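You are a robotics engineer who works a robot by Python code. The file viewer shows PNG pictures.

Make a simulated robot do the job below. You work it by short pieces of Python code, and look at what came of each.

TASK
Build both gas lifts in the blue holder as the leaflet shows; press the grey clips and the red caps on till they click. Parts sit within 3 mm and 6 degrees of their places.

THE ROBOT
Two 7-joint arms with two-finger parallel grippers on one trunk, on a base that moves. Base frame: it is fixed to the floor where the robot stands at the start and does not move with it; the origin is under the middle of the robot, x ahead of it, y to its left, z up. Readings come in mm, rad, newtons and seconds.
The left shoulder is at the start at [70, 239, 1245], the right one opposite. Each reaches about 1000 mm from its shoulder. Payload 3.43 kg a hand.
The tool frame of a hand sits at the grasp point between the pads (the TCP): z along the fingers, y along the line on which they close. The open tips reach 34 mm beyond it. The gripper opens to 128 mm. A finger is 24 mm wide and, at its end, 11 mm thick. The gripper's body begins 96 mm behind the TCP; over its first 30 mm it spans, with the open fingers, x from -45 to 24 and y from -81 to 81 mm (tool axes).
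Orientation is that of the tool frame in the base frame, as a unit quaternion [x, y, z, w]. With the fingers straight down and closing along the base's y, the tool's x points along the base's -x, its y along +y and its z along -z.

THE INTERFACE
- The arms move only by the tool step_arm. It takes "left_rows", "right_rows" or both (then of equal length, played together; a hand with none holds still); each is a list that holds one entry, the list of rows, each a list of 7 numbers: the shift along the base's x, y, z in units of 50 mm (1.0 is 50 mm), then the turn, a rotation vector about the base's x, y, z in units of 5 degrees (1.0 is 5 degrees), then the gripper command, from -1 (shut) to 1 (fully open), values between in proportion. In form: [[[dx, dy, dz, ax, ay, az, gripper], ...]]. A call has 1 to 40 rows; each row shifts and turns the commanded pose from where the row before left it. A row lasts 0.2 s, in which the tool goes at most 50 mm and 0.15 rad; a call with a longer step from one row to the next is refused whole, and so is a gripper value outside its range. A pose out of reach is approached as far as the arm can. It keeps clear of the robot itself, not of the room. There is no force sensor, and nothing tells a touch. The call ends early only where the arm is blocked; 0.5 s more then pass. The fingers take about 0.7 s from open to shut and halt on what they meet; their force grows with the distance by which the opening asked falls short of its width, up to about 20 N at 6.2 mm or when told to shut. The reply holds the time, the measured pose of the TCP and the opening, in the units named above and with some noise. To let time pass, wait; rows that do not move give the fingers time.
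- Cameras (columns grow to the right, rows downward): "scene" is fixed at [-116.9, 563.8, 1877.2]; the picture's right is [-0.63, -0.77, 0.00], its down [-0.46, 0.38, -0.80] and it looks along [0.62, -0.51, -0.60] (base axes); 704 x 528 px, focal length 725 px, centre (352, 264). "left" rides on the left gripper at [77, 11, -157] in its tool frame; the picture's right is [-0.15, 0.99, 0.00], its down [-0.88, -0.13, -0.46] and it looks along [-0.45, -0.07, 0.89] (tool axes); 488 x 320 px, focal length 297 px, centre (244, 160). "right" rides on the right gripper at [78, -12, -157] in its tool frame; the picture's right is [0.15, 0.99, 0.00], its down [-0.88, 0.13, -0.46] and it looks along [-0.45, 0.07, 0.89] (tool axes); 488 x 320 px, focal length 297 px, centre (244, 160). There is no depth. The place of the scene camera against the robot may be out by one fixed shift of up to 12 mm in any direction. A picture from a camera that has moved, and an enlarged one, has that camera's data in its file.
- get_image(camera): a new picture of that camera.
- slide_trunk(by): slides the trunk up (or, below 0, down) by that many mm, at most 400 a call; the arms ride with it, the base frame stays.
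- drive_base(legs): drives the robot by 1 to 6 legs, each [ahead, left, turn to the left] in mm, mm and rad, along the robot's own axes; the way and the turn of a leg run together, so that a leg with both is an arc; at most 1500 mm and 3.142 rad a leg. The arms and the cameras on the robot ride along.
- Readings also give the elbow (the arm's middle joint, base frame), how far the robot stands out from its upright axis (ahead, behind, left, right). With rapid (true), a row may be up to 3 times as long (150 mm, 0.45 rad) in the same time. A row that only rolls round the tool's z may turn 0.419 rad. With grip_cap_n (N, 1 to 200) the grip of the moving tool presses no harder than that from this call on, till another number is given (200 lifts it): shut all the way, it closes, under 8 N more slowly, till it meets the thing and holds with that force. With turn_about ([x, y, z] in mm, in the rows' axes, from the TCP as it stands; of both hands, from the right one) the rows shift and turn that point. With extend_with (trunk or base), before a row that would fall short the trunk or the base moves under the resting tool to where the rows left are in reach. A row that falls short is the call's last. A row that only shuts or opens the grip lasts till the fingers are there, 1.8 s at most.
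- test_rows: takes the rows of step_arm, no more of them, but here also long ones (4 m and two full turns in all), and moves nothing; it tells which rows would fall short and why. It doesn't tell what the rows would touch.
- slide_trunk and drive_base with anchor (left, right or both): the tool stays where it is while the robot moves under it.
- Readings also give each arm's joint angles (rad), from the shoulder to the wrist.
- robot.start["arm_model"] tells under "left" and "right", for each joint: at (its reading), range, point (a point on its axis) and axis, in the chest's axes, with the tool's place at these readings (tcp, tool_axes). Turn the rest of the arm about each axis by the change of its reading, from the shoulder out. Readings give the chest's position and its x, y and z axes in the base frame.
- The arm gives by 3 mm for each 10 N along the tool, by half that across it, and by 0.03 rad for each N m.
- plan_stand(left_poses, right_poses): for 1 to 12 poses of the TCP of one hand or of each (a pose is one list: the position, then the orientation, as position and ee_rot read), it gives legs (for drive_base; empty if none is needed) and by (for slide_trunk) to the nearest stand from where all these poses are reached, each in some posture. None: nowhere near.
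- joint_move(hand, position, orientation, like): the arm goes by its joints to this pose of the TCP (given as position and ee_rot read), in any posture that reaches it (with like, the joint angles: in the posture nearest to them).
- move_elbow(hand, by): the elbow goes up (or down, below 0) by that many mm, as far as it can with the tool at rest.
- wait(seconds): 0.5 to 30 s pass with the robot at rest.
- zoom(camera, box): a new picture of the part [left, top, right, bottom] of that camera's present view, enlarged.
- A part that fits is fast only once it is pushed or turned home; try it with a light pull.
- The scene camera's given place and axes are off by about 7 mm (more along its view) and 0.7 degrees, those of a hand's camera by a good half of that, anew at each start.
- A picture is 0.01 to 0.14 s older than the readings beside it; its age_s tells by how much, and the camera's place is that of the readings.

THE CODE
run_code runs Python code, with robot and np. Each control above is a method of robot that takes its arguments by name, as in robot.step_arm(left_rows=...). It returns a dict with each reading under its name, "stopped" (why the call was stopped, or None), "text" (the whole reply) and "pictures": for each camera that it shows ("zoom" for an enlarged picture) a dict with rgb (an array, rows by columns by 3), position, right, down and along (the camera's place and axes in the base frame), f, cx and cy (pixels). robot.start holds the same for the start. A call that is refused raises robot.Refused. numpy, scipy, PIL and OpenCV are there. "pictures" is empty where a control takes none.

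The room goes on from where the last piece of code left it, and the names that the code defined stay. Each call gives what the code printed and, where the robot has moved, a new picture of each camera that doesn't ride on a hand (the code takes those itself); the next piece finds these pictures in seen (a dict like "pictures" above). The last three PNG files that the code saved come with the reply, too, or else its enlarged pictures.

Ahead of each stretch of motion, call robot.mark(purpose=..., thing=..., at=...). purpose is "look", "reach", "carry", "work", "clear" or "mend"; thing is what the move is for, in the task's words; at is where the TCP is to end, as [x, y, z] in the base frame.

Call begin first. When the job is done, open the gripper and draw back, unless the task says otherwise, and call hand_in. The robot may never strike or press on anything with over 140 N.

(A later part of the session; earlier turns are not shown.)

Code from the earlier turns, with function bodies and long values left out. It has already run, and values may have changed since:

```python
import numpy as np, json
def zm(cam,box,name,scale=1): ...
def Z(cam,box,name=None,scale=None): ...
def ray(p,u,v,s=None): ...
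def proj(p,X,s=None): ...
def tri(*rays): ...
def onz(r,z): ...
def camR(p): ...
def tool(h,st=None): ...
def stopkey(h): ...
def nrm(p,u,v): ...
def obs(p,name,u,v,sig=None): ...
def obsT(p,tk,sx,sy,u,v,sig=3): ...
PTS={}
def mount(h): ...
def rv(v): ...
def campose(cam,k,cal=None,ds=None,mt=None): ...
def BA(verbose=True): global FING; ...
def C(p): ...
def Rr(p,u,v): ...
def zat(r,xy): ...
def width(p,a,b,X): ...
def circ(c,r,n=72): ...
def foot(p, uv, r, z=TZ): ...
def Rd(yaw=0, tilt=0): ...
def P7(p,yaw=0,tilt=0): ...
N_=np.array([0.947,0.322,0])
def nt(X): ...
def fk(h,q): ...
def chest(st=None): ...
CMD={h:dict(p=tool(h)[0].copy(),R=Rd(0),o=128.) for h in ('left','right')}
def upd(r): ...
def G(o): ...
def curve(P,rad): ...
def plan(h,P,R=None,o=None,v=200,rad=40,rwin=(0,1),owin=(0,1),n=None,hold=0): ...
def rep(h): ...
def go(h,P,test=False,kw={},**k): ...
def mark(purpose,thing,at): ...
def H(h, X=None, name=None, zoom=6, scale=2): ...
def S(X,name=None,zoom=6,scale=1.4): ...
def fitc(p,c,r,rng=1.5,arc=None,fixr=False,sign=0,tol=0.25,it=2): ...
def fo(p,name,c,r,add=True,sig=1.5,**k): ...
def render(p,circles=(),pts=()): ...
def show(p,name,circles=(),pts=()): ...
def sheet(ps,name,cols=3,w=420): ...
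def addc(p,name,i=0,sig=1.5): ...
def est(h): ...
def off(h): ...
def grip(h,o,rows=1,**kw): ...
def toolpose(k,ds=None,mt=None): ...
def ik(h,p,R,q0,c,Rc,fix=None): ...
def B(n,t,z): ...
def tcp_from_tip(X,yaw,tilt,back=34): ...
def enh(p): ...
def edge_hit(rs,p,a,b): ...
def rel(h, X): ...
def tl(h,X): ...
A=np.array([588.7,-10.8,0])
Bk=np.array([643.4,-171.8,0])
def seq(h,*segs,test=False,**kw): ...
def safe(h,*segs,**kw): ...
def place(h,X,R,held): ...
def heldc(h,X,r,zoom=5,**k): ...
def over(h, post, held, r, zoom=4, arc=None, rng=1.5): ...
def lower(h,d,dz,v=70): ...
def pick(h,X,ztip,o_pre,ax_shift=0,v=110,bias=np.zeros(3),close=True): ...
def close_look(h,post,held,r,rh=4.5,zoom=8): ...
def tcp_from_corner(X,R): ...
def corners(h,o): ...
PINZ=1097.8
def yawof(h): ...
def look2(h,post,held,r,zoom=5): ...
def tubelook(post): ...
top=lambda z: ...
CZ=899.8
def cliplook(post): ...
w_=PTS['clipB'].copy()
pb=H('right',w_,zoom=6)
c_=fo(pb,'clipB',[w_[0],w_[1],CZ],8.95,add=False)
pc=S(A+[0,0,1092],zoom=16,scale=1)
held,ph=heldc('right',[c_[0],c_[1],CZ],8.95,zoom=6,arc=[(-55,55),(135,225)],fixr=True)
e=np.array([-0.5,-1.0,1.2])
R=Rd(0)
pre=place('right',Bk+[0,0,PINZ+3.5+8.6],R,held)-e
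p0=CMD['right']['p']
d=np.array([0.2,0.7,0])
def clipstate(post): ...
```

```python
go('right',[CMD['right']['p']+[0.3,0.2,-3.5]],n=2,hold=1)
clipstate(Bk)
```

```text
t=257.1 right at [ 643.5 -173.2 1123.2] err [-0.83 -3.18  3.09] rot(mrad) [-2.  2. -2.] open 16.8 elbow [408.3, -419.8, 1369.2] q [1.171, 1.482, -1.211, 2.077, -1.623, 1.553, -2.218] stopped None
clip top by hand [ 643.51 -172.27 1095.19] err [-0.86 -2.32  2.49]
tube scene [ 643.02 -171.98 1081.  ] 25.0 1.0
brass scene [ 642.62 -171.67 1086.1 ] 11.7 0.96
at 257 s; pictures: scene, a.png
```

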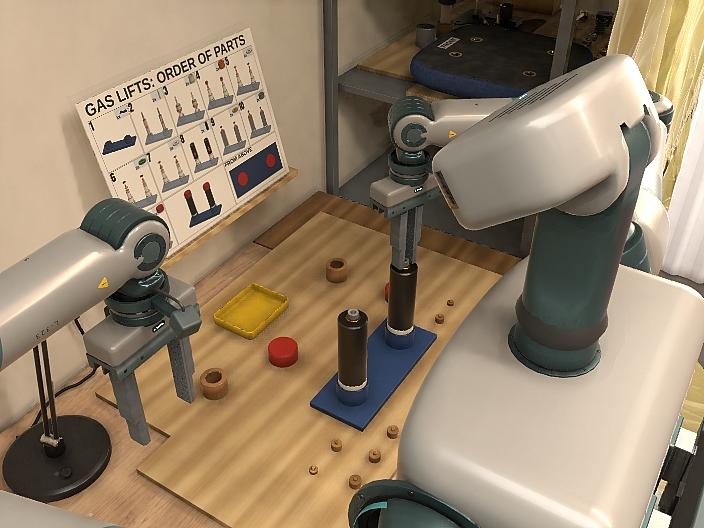

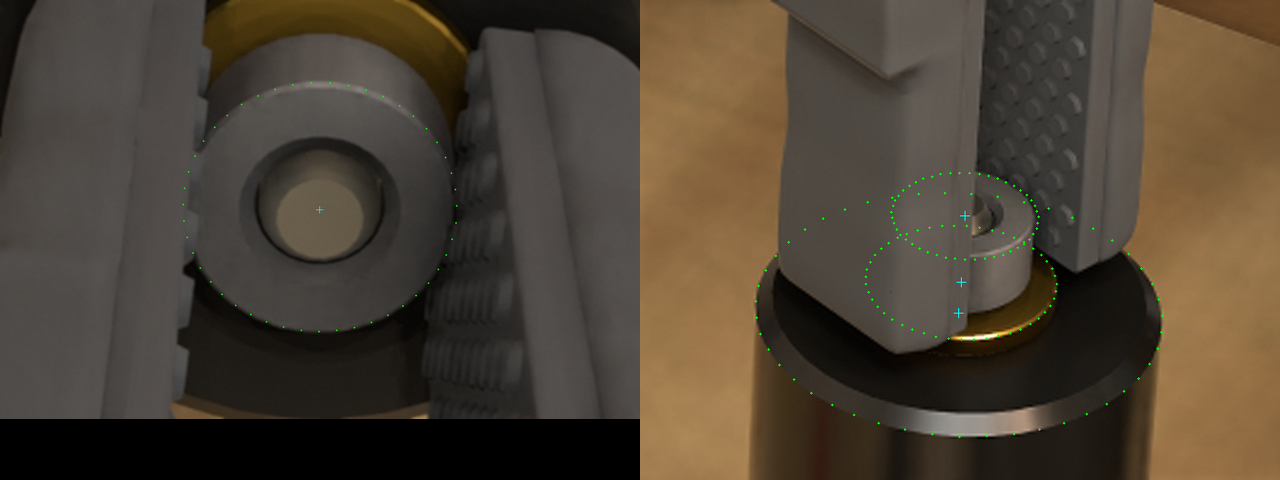

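```python
p0=CMD['right']['p']
go('right',[p0+[0,0,-6]],n=3,hold=1)
pb0=S(Bk+[0,0,1092],zoom=16,scale=1); pc0=S(Bk+[0,0,950],zoom=12,scale=1); pa0=H('right',Bk+[0,0,1096],zoom=8)
z0=est('right')[0][2]; dz=z0-CMD['right']['p'][2]; print('overtravel',dz)
go('right',[CMD['right']['p']+[0,0,dz+2.5]],n=4,hold=1)
print('rose',est('right')[0][2]-z0)
pb1=S(Bk+[0,0,1092],zoom=16,scale=1); pc1=S(Bk+[0,0,950],zoom=12,scale=1); pa1=H('right',Bk+[0,0,1096],zoom=8)
sheet([pa0,pb0,pc0,pa1,pb1,pc1],'a',w=460)
```

```text
t=258.1 right at [ 645.2 -170.8 1121.3] err [ 0.87 -0.78  7.19] rot(mrad) [-2. -4.  0.] open 16.5 elbow [412.6, -417.4, 1372.6] q [1.236, 1.48, -1.293, 2.072, -1.628, 1.534, -2.22] stopped None
overtravel 6.303320016802445
t=259.2 right at [ 645.1 -171.2 1120.9] err [ 0.77 -1.18 -2.02] rot(mrad) [-2.  2. -4.] open 16.4 elbow [411.5, -419.6, 1371.1] q [1.237, 1.482, -1.292, 2.077, -1.623, 1.539, -2.217] stopped None
rose 0.8506460055018579
at 259 s; pictures: scene, a.png
```

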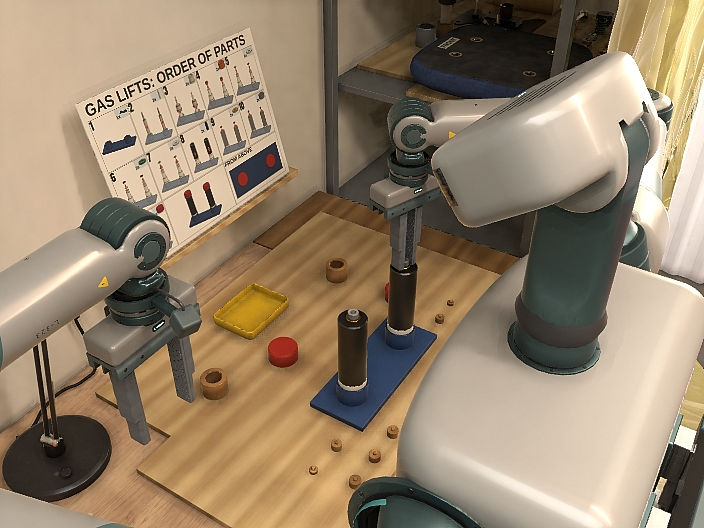

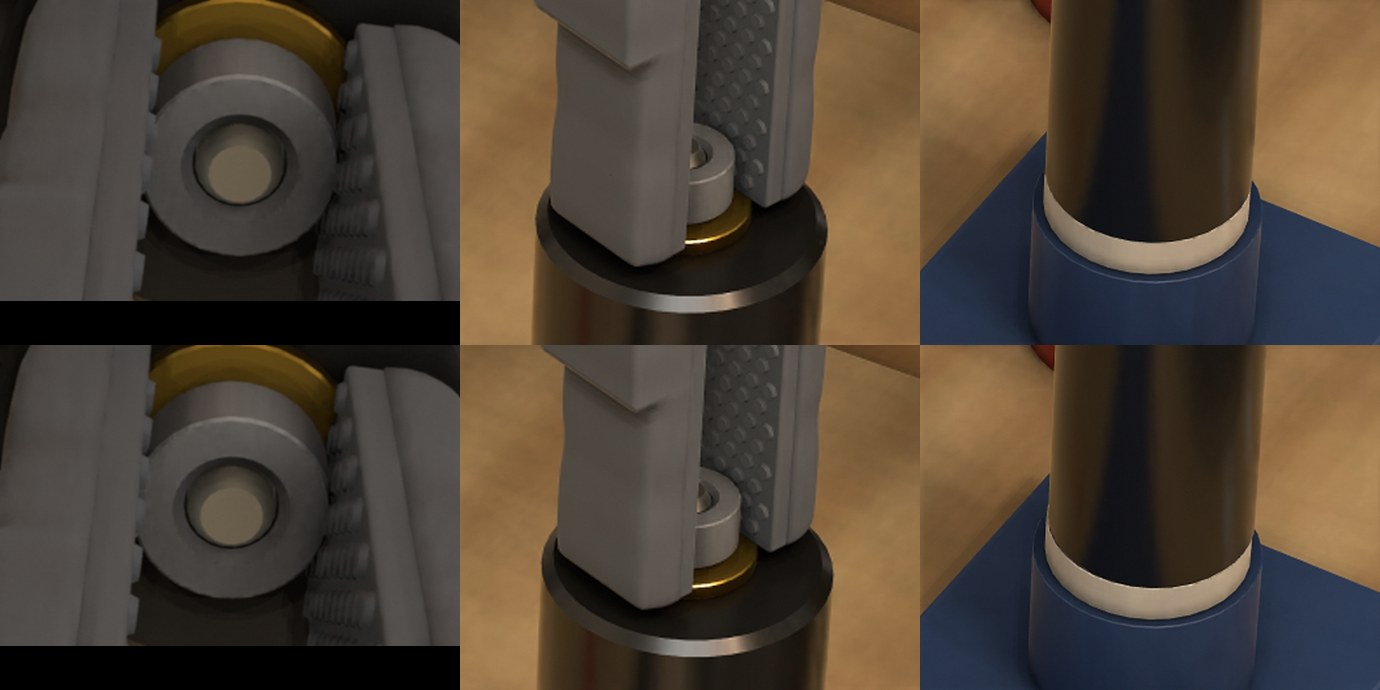

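```python
go('right',[CMD['right']['p']+[0,0,3]],n=2,hold=1)
print('rose',est('right')[0][2]-z0)
pb1=S(Bk+[0,0,1092],zoom=16,scale=1); pc1=S(Bk+[0,0,950],zoom=12,scale=1); pa1=H('right',Bk+[0,0,1098],zoom=8)
sheet([pa1,pb1,pc1],'a',w=460)
```

```text
t=260.1 right at [ 644.1 -171.7 1123.7] err [-0.23 -1.68 -2.22] rot(mrad) [-2.  2. -4.] open 16.4 elbow [408.9, -418.6, 1373.2] q [1.243, 1.482, -1.286, 2.079, -1.62, 1.548, -2.215] stopped None
rose 3.3235356472257536
at 260 s; pictures: scene, a.png
```

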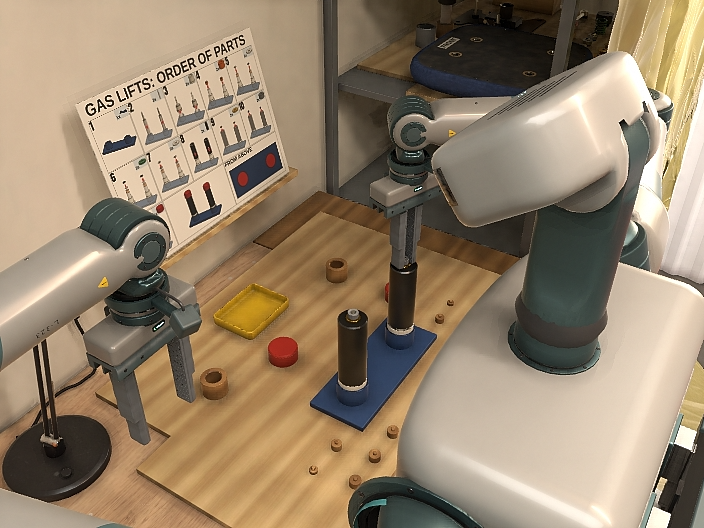

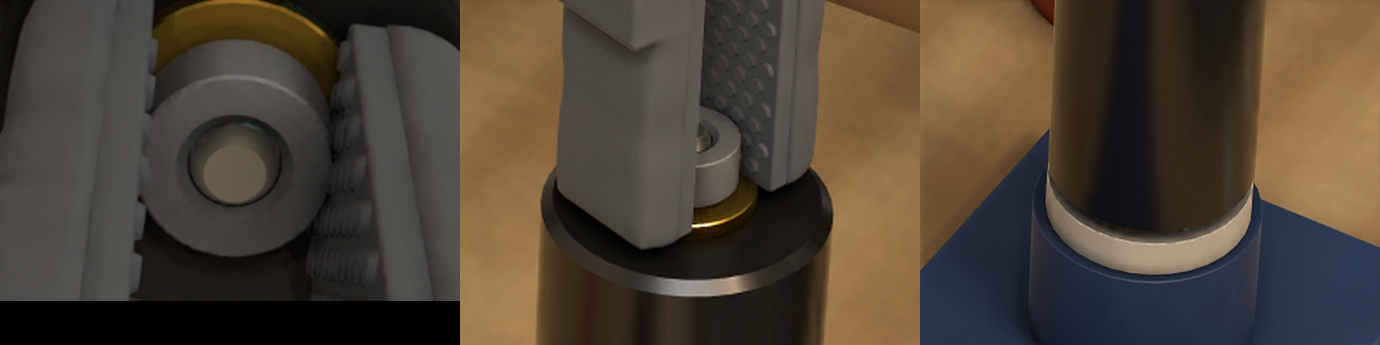

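```python
p0=CMD['right']['p']
go('right',[p0+[-0.5,0.3,-7.5]],n=3)
p0=CMD['right']['p']
mark('clear','second grey clip',p0+[0,0,35])
go('right',[p0+[0,0,1.5]],o=36,n=2); p0=CMD['right']['p']
w_=np.array([750.3,-264.5,920.5])
mark('reach','red cap',[w_[0],w_[1],934])
safe('right',([p0+[0,0,25],[w_[0],w_[1],1140],[w_[0],w_[1],980]],dict(R=Rd(0),o=84,rad=50,v=200,owin=(0.3,0.8))))
pb=H('right',w_,zoom=3); c_=fo(pb,'cap2',w_-[0,0,2],28.2,add=False,rng=2.5); fo(pb,'bottom',[c_[0],c_[1],891.5],28.2,add=False,arc=[(130,230)],fixr=True); print(est('right')[0],w_)
pc=S(Bk+[0,0,1092],zoom=16,scale=1); fo(pc,'clip on B',Bk+[0,0,1096],8.95,add=False); tB=fo(pc,'tube',Bk+[0,0,1081],25,add=False,arc=[(60,215)],fixr=True)
sheet([pb,pc],'a',w=600)
```

```text
t=261.1 right at [ 642.8 -170.7 1121.3] err [-1.03 -0.98  2.88] rot(mrad) [-4.  0. -4.] open 16.4 elbow [409.8, -417.0, 1370.8] q [1.234, 1.48, -1.29, 2.077, -1.628, 1.538, -2.215] stopped None
t=262.0 right at [ 643.1 -171.6 1120. ] err [-0.73 -1.88  0.08] rot(mrad) [-2.  2. -4.] open 35.7 elbow [409.8, -417.0, 1370.8] q [1.232, 1.482, -1.288, 2.079, -1.627, 1.536, -2.215] stopped None
11 every row is in reach
t=264.6 right at [ 749.9 -265.3  982. ] err [-0.4 -0.8  2. ] rot(mrad) [ 0.  2. -4.] open 84.2 elbow [448.6, -390.4, 1329.2] q [1.054, 1.339, -1.379, 1.503, -1.669, 1.25, -2.639] stopped None
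cap2 right [ 751.41 -266.59  918.5 ] 28.13 0.8
bottom right [ 751.8  -266.49  891.5 ] 28.2 1.0
[ 749.48 -265.65  982.23] [ 750.3 -264.5  920.5]
clip on B scene [ 643.58 -171.89 1096.  ] 9.02 0.96
tube scene [ 643.17 -172.15 1081.  ] 25.0 1.0
at 265 s; pictures: scene, a.png
```

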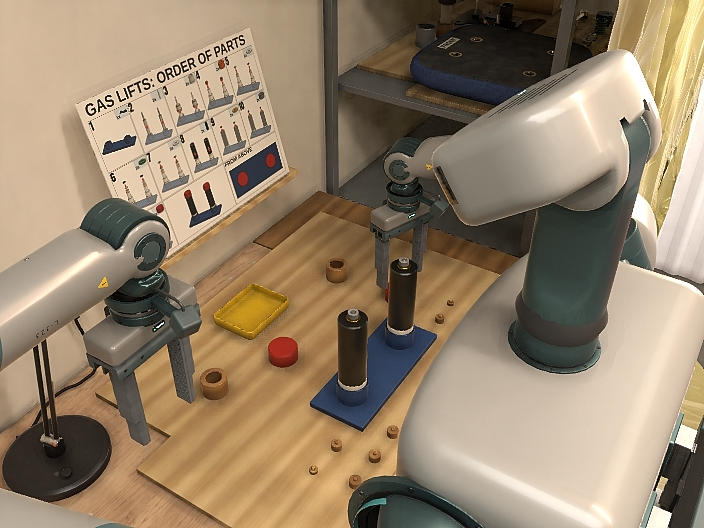

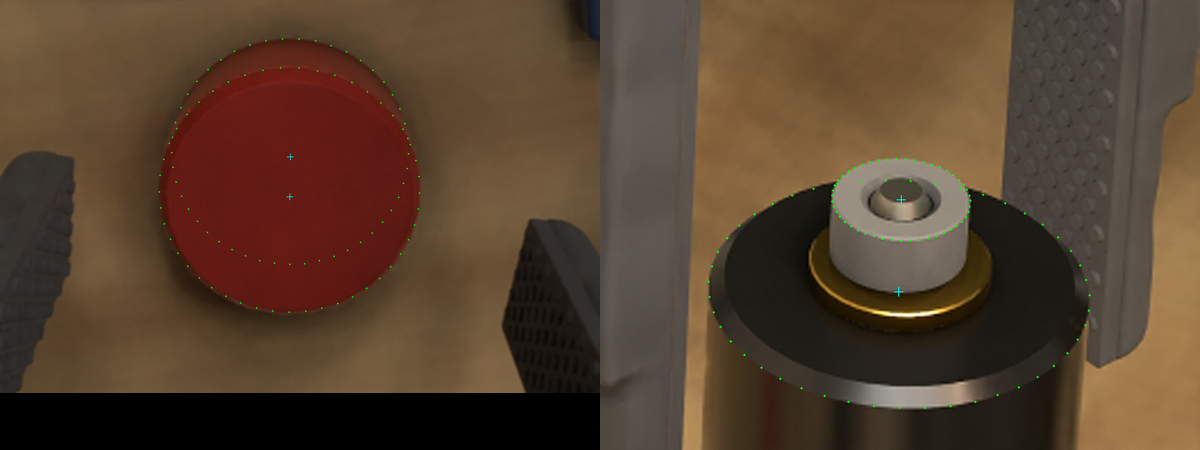

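```python
pick('right',[751.6,-266.5],900,70,bias=np.array([0,0,0.5]))
held,ph=heldc('right',[751.6,-266.5,891.5],28.2,zoom=3,arc=[(130,230)],fixr=True)
p0=CMD['right']['p']; e=np.array([-0.6,-1.0,1.8]); R=Rd(0)
pre=place('right',[tB[0],tB[1],1089],R,held)-e
mark('carry','red cap',pre-[0,0,17])
safe('right',([p0+[0,0,195],pre+[50,-45,32],pre+[0,0,30],pre],dict(R=R,v=190,rad=40)))
def caplook(post):
    p,Rt=est('right'); cb=p+Rt@held; yw=yawof('right'); print('rim',cb,'err',off('right')[0],off('right')[1]*1000)
    pa=H('right',cb-[0,0,25],zoom=2.6); c=fo(pa,'rim',cb,28.2,add=False,arc=[(yw+130,yw+230)],fixr=True); s=fo(pa,'socket',post+[0,0,939],27.9,add=False,arc=[(yw+130,yw+230)],fixr=True)
    pb=S(post+[0,0,1085],zoom=10,scale=1); c2=fo(pb,'rim',cb,28.2,add=False,arc=[(150,222)],fixr=True)
    pb['circ']+=[(post+[0,0,1050],25)]
    sheet([pa,pb],'a',w=640); return pa,pb
pa,pb=caplook(np.array([tB[0],tB[1],0]))
```

```text
before grip [ 0.65 -0.09 -0.66]
t=267.7 right at [ 752.6 -266.8  933.3] err [ 0.18 -1.45  1.03] rot(mrad) [-2.  2. -4.] open 56.0 elbow [455.3, -379.8, 1309.7] q [0.984, 1.288, -1.398, 1.431, -1.681, 1.161, -2.658] stopped None
held right [ 753.15 -266.41  891.5 ] 28.2 1.0
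in tool [-0.73  0.21 42.1 ]
14 every row is in reach
t=271.0 right at [ 643.3 -173.5 1131.6] err [ 0.26 -2.14  2.3 ] rot(mrad) [ 0.  2. -4.] open 56.0 elbow [407.5, -420.6, 1375.7] q [1.178, 1.485, -1.201, 2.079, -1.611, 1.566, -2.22] stopped None
rim [ 643.54 -172.75 1089.12] err [-0.12 -1.65  1.92] [ 1.14  2.61 -2.63]
rim right [ 643.42 -172.65 1089.12] 28.2 1.0
socket right [ 644.36 -172.25  939.  ] 27.9 0.32
rim scene [ 644.45 -174.15 1089.12] 28.2 0.96
at 271 s; pictures: scene, a.png
```

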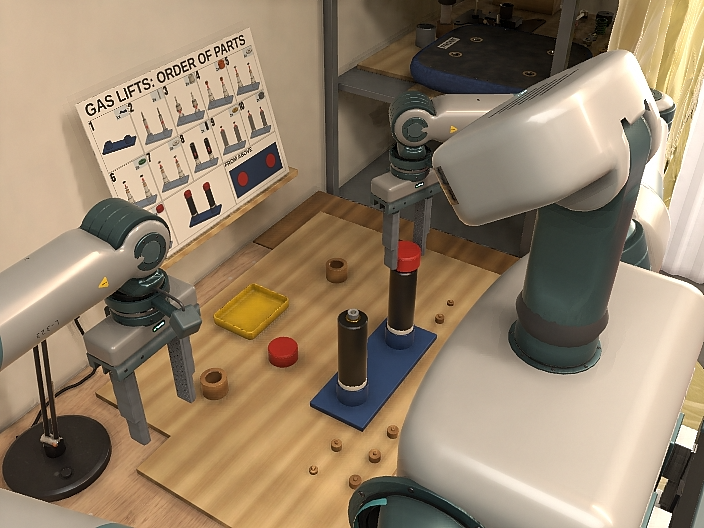

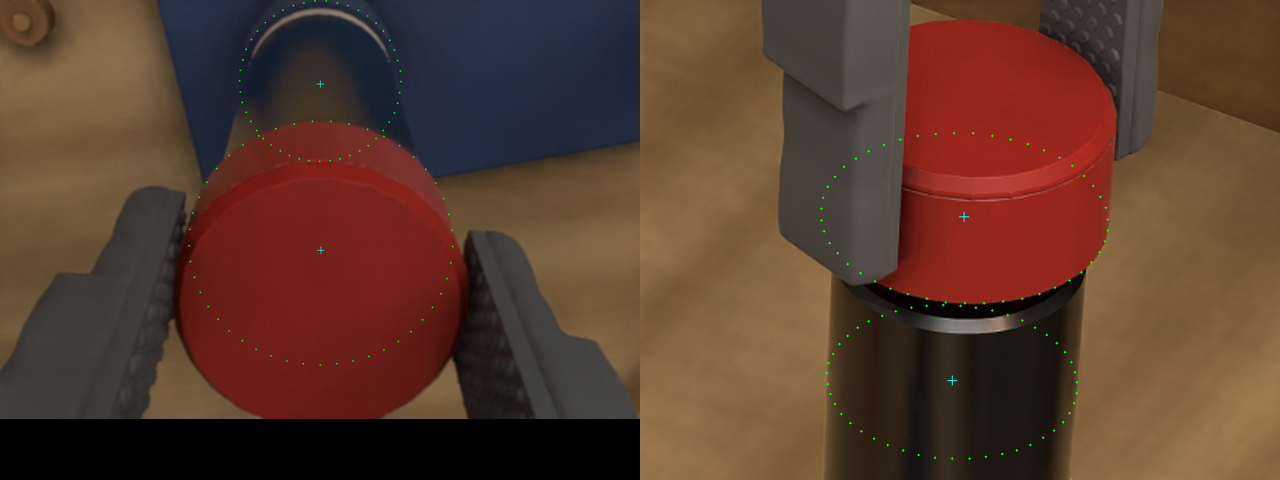

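```python
mark('work','red cap',est('right')[0]-[0,0,18])
p0=CMD['right']['p']; d=np.array([0.1,0.8,0])
go('right',[p0+d+[0,0,-2],p0+d+[0,0,-24]],v=30,rad=2,hold=1)
pa,pb=caplook(np.array([tB[0],tB[1],0]))
```

```text
t=272.7 right at [ 642.2 -171.5 1115. ] err [-0.94 -0.94  9.7 ] rot(mrad) [ 0. -2. -4.] open 56.3 elbow [407.6, -416.5, 1371.6] q [1.143, 1.48, -1.216, 2.073, -1.642, 1.522, -2.218] stopped None
rim [ 643.19 -171.07 1072.7 ] err [-0.8  -0.71  9.49] [-0.11 -2.66 -3.63]
rim right [ 643.5  -170.88 1072.7 ] 28.2 1.0
socket right [ 644.41 -171.73  939.  ] 27.9 0.35
rim scene [ 643.99 -169.88 1072.7 ] 28.2 0.33
at 273 s; pictures: scene, a.png
```

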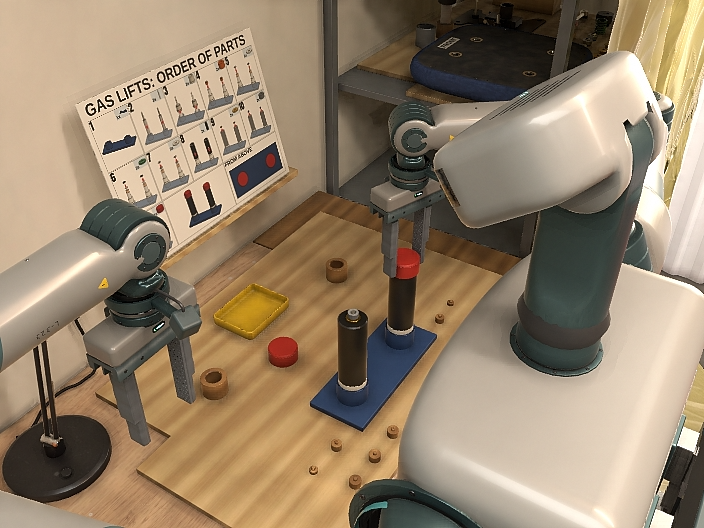

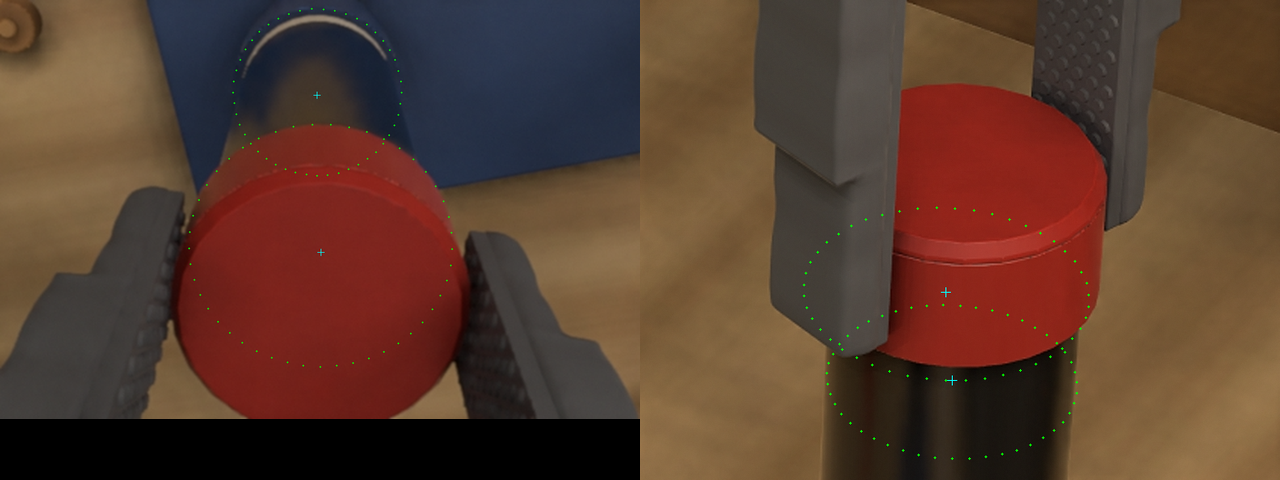

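```python
post=np.array([tB[0],tB[1],0])
def pulltest(post,extra=5):
    pb0=S(post+[0,0,1085],zoom=10,scale=1); pc0=S(post+[0,0,950],zoom=12,scale=1)
    z0=est('right')[0][2]; dz=z0-CMD['right']['p'][2]
    go('right',[CMD['right']['p']+[0,0,dz+extra]],n=5,hold=1)
    print('rose',est('right')[0][2]-z0,'err',off('right')[0])
    pb1=S(post+[0,0,1085],zoom=10,scale=1); pc1=S(post+[0,0,950],zoom=12,scale=1)
    sheet([pb0,pc0,pb1,pc1],'a',cols=2,w=500)
pulltest(post)
```

```text
t=274.1 right at [ 642.5 -171.1 1119.3] err [-0.64 -0.54 -0.49] rot(mrad) [ 0.  2. -2.] open 55.9 elbow [409.9, -419.5, 1371.3] q [1.15, 1.484, -1.206, 2.084, -1.634, 1.539, -2.213] stopped None
rose 4.721169608525997 err [-0.75 -0.75 -0.28]
at 274 s; pictures: scene, a.png
```

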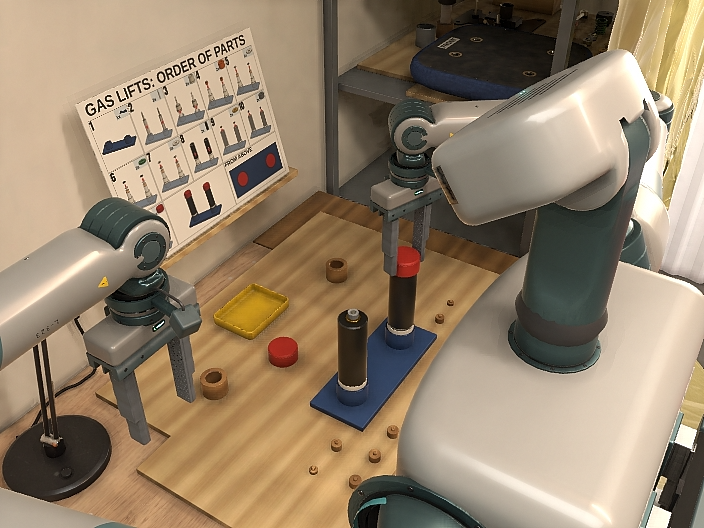

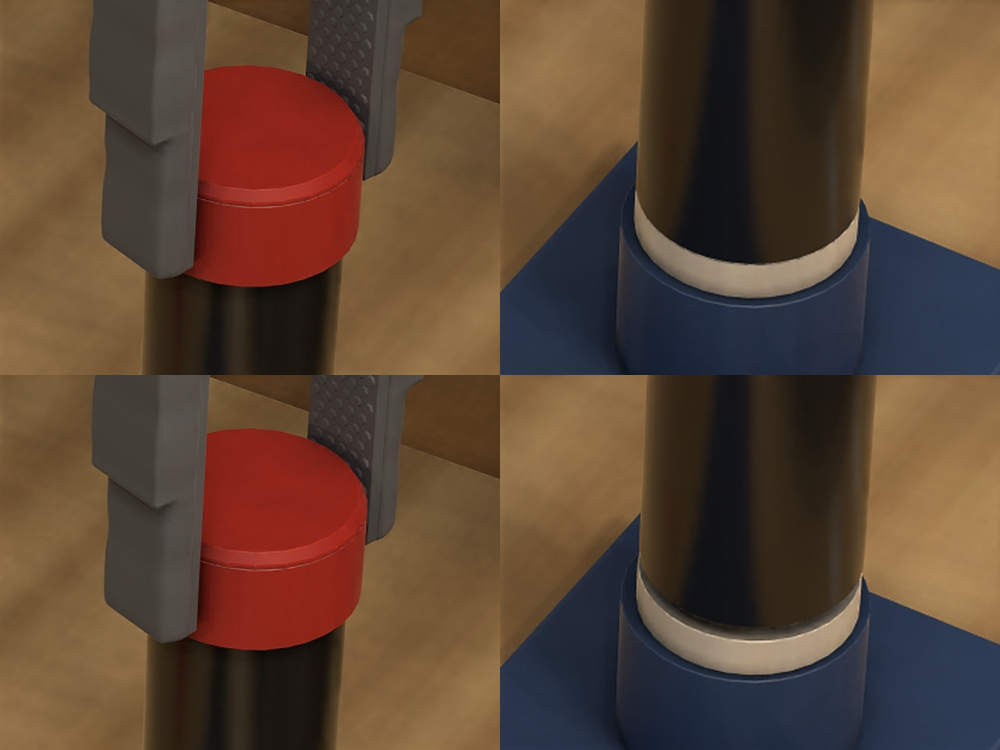

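```python
p0=CMD['right']['p']
go('right',[p0+[0,0,-8.5]],n=4)
p0=CMD['right']['p']
mark('clear','red cap',p0+[0,0,20]+N_*70)
go('right',[p0+[0,0,2]],o=84,n=2); p0=CMD['right']['p']
w_=np.array([754.5,25,917.5])
mark('reach','second red cap',[w_[0],w_[1],934])
safe('right',([p0+[85,0,15],[w_[0],w_[1],1070],[w_[0],w_[1],980]],dict(R=Rd(10),o=84,rad=45,v=200,rwin=(0.3,0.8))))
pb=H('right',w_,zoom=3); c_=fo(pb,'cap1',w_,28.2,add=False,rng=2.5); cb_=fo(pb,'bottom',[c_[0],c_[1],891.5],28.2,add=False,arc=[(140,240)],fixr=True); print(est('right')[0],w_)
pc=S(A+[0,0,1092],zoom=16,scale=1); tA=fo(pc,'tube',A+[0,0,1081],25,add=False,arc=[(60,215)],fixr=True)
pd=S(Bk+[0,0,1020],zoom=4.5,scale=1); fo(pd,'cap rim B',Bk+[0,0,1075],28.2,add=False,arc=[(60,215)],fixr=True)
sheet([pb,pd],'a',w=600)
```

```text
t=275.2 right at [ 641.3 -171.1 1114.4] err [-1.84 -0.54  3.11] rot(mrad) [ 0.  2. -2.] open 55.9 elbow [405.7, -418.1, 1370.3] q [1.141, 1.48, -1.211, 2.08, -1.641, 1.527, -2.213] stopped None
t=276.3 right at [ 641.3 -171.4 1114.8] err [-1.84 -0.84  1.51] rot(mrad) [ 0.  2. -2.] open 84.0 elbow [411.5, -418.4, 1371.5] q [1.14, 1.482, -1.21, 2.08, -1.639, 1.527, -2.215] stopped None
13 every row is in reach
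t=279.4 right at [754.6  23.5 981.4] err [ 0.1 -1.5  1.4] rot(mrad) [ 3.81  2.34 -4.26] open 84.0 elbow [558.3, -254.3, 1260.3] q [1.091, 0.901, -1.3, 1.656, -1.873, 1.48, -2.253] stopped None
cap1 right [755.59  22.59 917.5 ] 28.12 0.87
bottom right [755.8   22.66 891.5 ] 28.2 1.0
[753.77  23.64 981.16] [754.5  25.  917.5]
tube scene [ 589.95  -10.75 1081.  ] 25.0 0.98
cap rim B scene [ 643.43 -171.92 1075.  ] 28.2 0.9
at 279 s; pictures: scene, a.png
```

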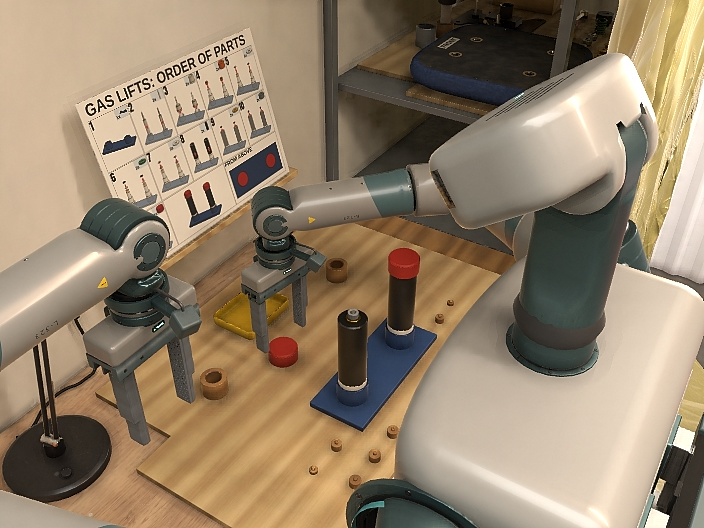

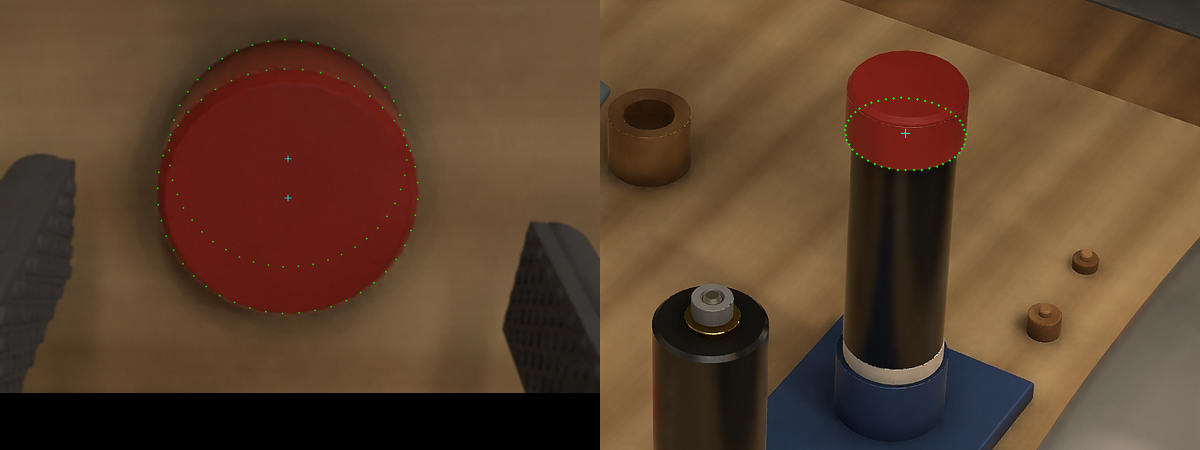

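```python
pick('right',[755.7,22.7],900,70,bias=np.array([-0.4,0,0.5]))
held,ph=heldc('right',[755.7,22.7,891.5],28.2,zoom=3,arc=[(140,240)],fixr=True)
p0=CMD['right']['p']; e=np.array([-0.6,-1.2,1.8]); R=Rd(0)
post=np.array([tA[0],tA[1],0])
pre=place('right',post+[0,0,1088],R,held)-e
mark('carry','second red cap',pre-[0,0,14])
safe('right',([p0+[0,0,130],pre+[75,15,34],pre+[0,0,30],pre],dict(R=R,v=190,rad=45,rwin=(0.3,0.8))))
pa,pb=caplook(post)
```

```text
before grip [-0.98  0.69  0.92]
t=281.6 right at [753.1  22.6 935.1] err [-2.93 -1.46  1.76] rot(mrad) [ 3.81  2.34 -4.26] open 56.0 elbow [555.3, -249.3, 1237.7] q [1.033, 0.871, -1.321, 1.59, -1.915, 1.405, -2.281] stopped None
held right [753.96  23.46 891.5 ] 28.2 0.85
in tool [-0.76  0.13 43.33]
14 every row is in reach
t=284.9 right at [ 588.8   -9.6 1130.4] err [-0.99  0.09  0.87] rot(mrad) [-2.  2. -2.] open 56.0 elbow [509.8, -338.7, 1327.2] q [1.199, 1.157, -1.187, 2.309, -1.655, 1.7, -1.691] stopped None
rim [ 589.53   -9.94 1087.37] err [-0.93 -0.32  1.17] [-1.56  1.88 -2.82]
rim right [ 589.39   -9.9  1087.37] 28.2 0.97
socket right [589.85 -11.18 939.  ] 27.9 0.62
rim scene [ 590.42  -11.27 1087.37] 28.2 1.0
at 285 s; pictures: scene, a.png
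```

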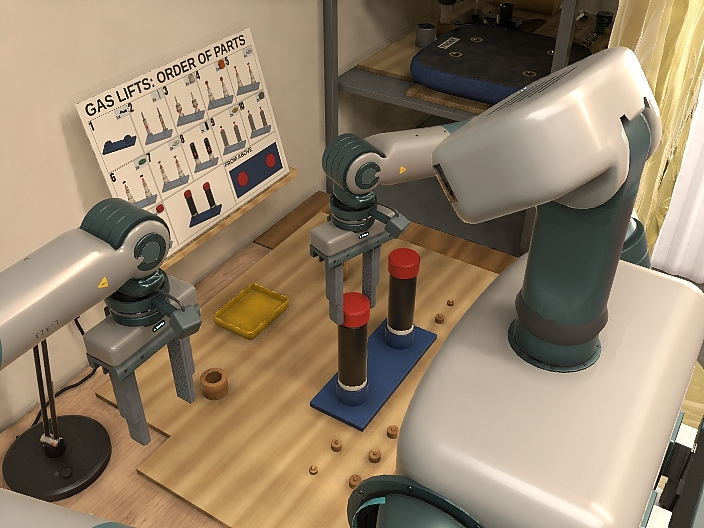

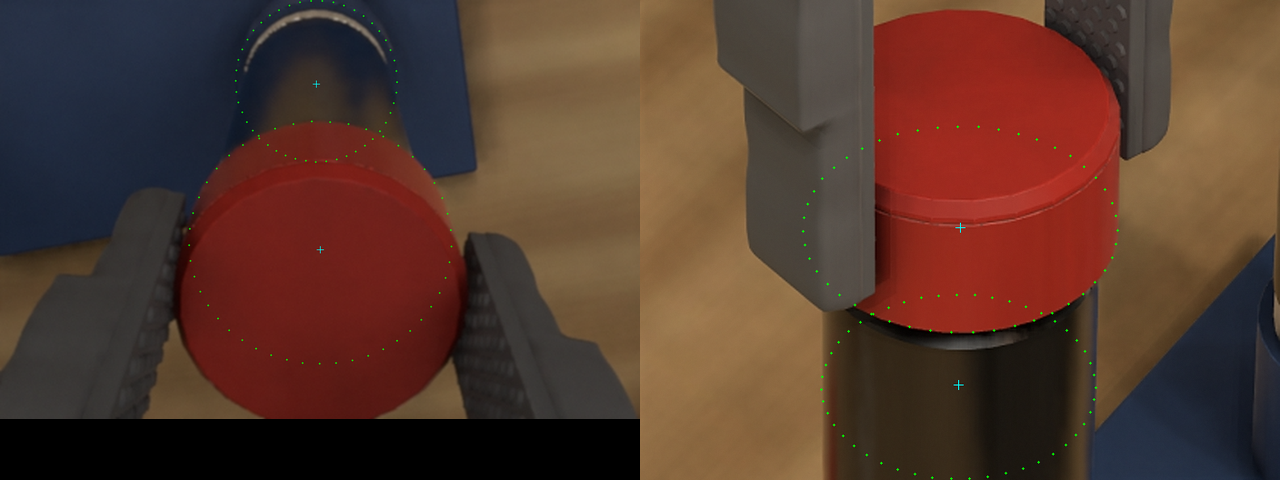

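```python
mark('work','second red cap',est('right')[0]-[0,0,13.5])
p0=CMD['right']['p']; d=np.array([0.4,-0.6,0])
go('right',[p0+d+[0,0,-2],p0+d+[0,0,-22]],v=30,rad=2,hold=1)
p,Rt=est('right'); print('rim by hand',p+Rt@held,'err',off('right')[0])
pd=S(post+[0,0,1085],zoom=10,scale=1); fo(pd,'cap rim A',post+[0,0,1075],28.2,add=False,arc=[(150,222)],fixr=True)
assert (p+Rt@held)[2]<1077
pulltest(post)
```

```text
t=287.0 right at [ 590.8  -10.7 1114.5] err [ 0.61 -0.41  6.97] rot(mrad) [ 0. -4.  0.] open 56.0 elbow [507.2, -335.7, 1322.0] q [1.166, 1.159, -1.197, 2.3, -1.696, 1.674, -1.705] stopped None
rim by hand [ 591.66  -10.68 1072.23] err [ 0.52 -0.51  8.02]
cap rim A scene [ 591.18  -10.85 1075.  ] 28.2 1.0
t=288.3 right at [ 589.5  -11.3 1119.1] err [-0.69 -1.01 -1.45] rot(mrad) [ 2.  2. -2.] open 56.0 elbow [510.3, -340.6, 1323.7] q [1.175, 1.159, -1.192, 2.306, -1.681, 1.684, -1.698] stopped None
rose 3.664157554264193 err [-0.16 -0.91 -1.34]
at 288 s; pictures: scene, a.png
```

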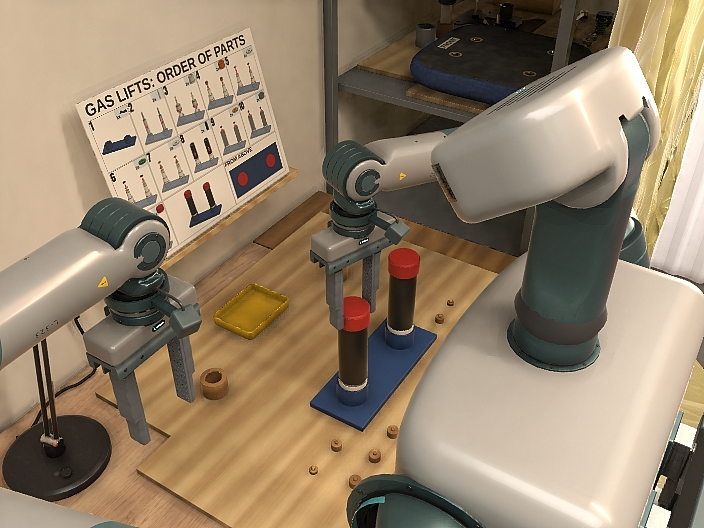

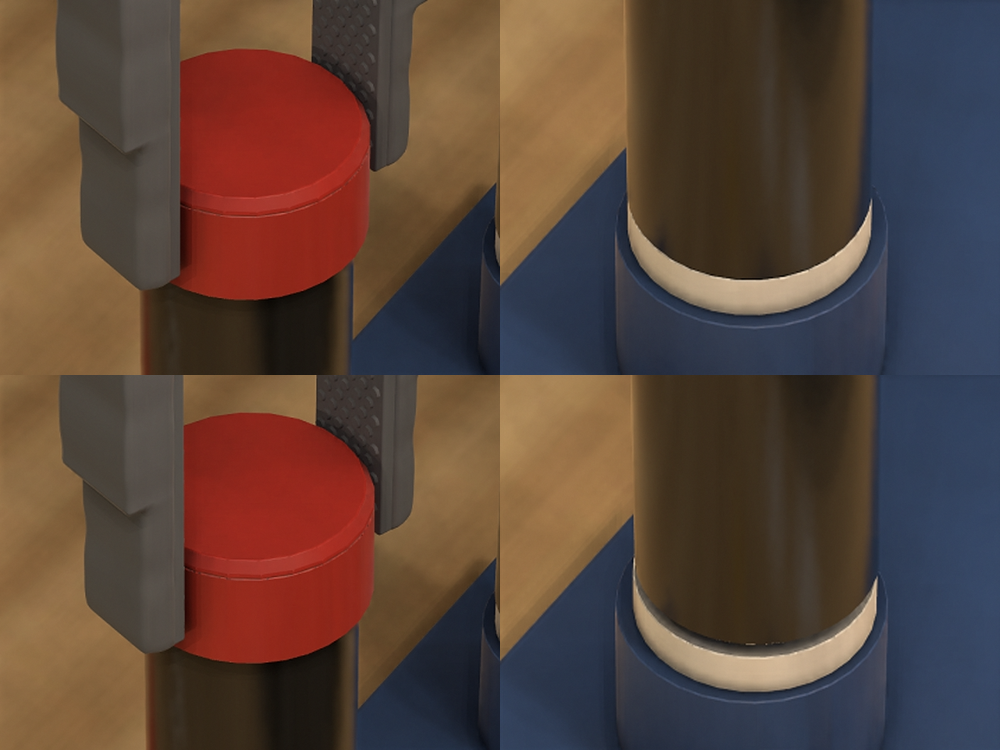

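```python
p0=CMD['right']['p']
go('right',[p0+[-0.3,0,-8.8]],n=4)
p0=CMD['right']['p']
mark('clear','second red cap',[p0[0],p0[1],1250])
go('right',[p0+[0,0,2]],o=90,n=2); p0=CMD['right']['p']
safe('right',([[p0[0],p0[1],1250]],dict(o=128,v=200,owin=(0.3,1))))
ps=[]
for nm,post in (('A',A),('B',Bk)):
    p1=S(post+[0,0,1085],zoom=10,scale=1); fo(p1,'cap rim '+nm,post+[0,0,1075],28.2,add=False,arc=[(60,215)],fixr=True)
    p2=S(post+[0,0,945],zoom=10,scale=1); fo(p2,'flange '+nm,post+[0,0,939],25,add=False,arc=[(60,215)],fixr=True); fo(p2,'socket foot '+nm,post+[0,0,901.9],28,add=False,arc=[(80,200)],fixr=True)
    ps+=[p1,p2]
sheet(ps,'a',cols=4,w=350)
pz=S(0.5*(A+Bk)+[0,0,985],'b',zoom=2.6,scale=1.3)
pr=H('right',None,'c')
```

```text
t=289.3 right at [ 588.8  -10.5 1115.9] err [-1.09 -0.21  4.15] rot(mrad) [ 2.  0. -2.] open 56.0 elbow [507.2, -340.8, 1323.6] q [1.164, 1.159, -1.196, 2.304, -1.693, 1.677, -1.7] stopped None
t=290.0 right at [ 589.    -9.8 1114.7] err [-0.89  0.49  0.95] rot(mrad) [ 2.  0. -2.] open 89.9 elbow [508.4, -341.6, 1322.3] q [1.162, 1.159, -1.196, 2.306, -1.695, 1.676, -1.698] stopped None
5 every row is in reach
t=291.5 right at [ 589.   -10.6 1251.9] err [-0.89 -0.31  1.9 ] rot(mrad) [ 6. -2.  0.] open 128.0 elbow [524.9, -327.9, 1386.1] q [1.489, 1.136, -1.138, 2.272, -1.365, 1.861, -1.651] stopped None
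cap rim A scene [ 589.72  -11.28 1075.  ] 28.2 1.0
flange A scene [589.26 -11.31 939.  ] 25.0 1.0
socket foot A scene [590.2  -11.65 901.9 ] 28.0 0.45
cap rim B scene [ 643.52 -171.99 1075.  ] 28.2 0.98
flange B scene [ 643.5 -172.4  939. ] 25.0 1.0
socket foot B scene [ 644.47 -173.18  901.9 ] 28.0 0.48
at 292 s; pictures: scene, a.png, b.png, c.png
```

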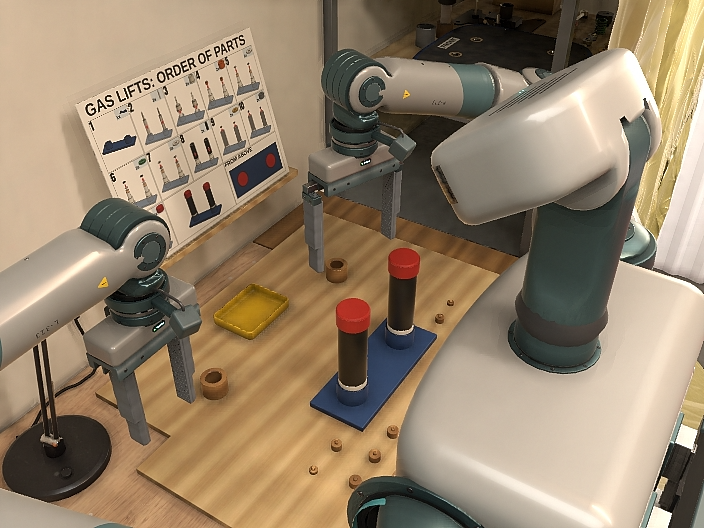

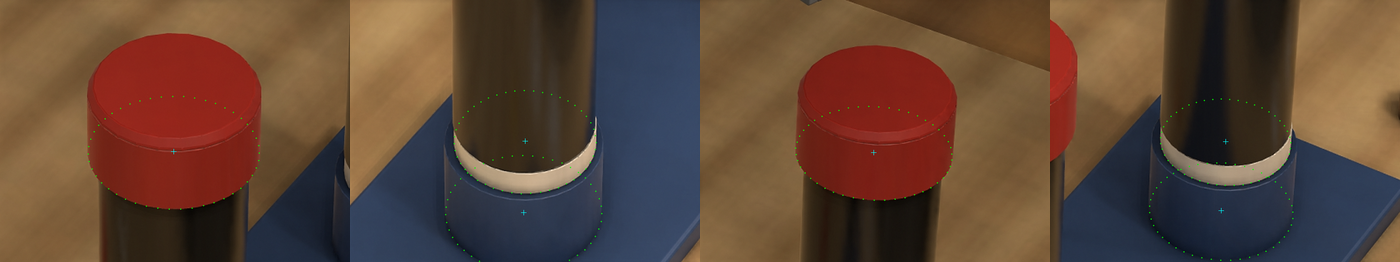

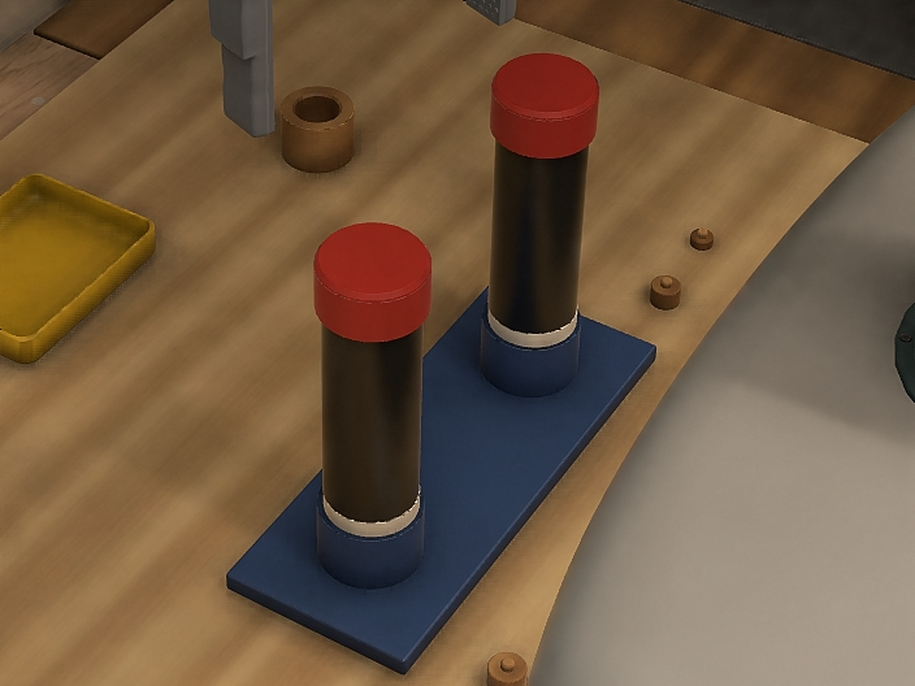

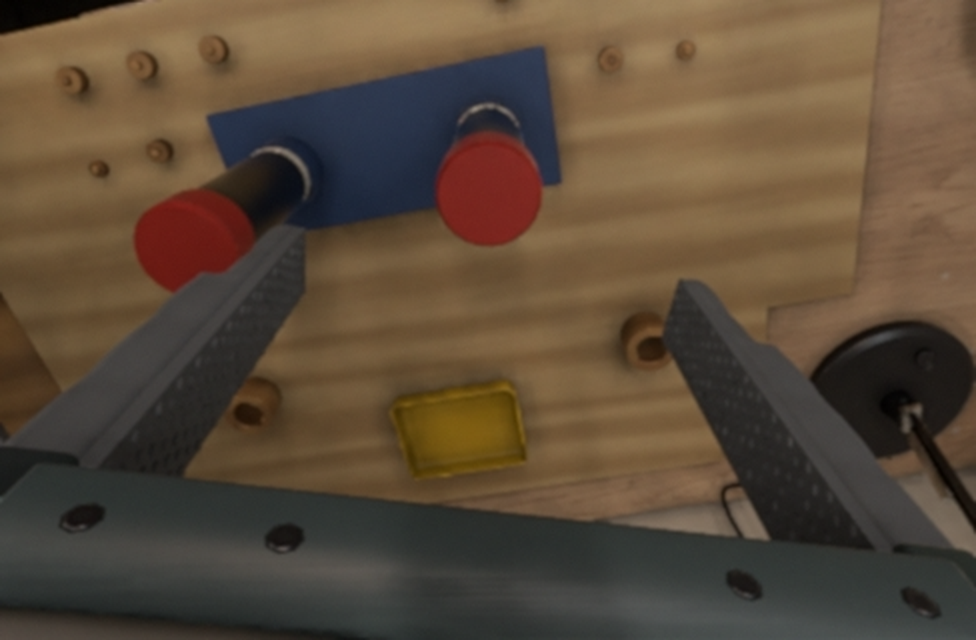

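Request:
hand_in()

```text
Handed in.
```

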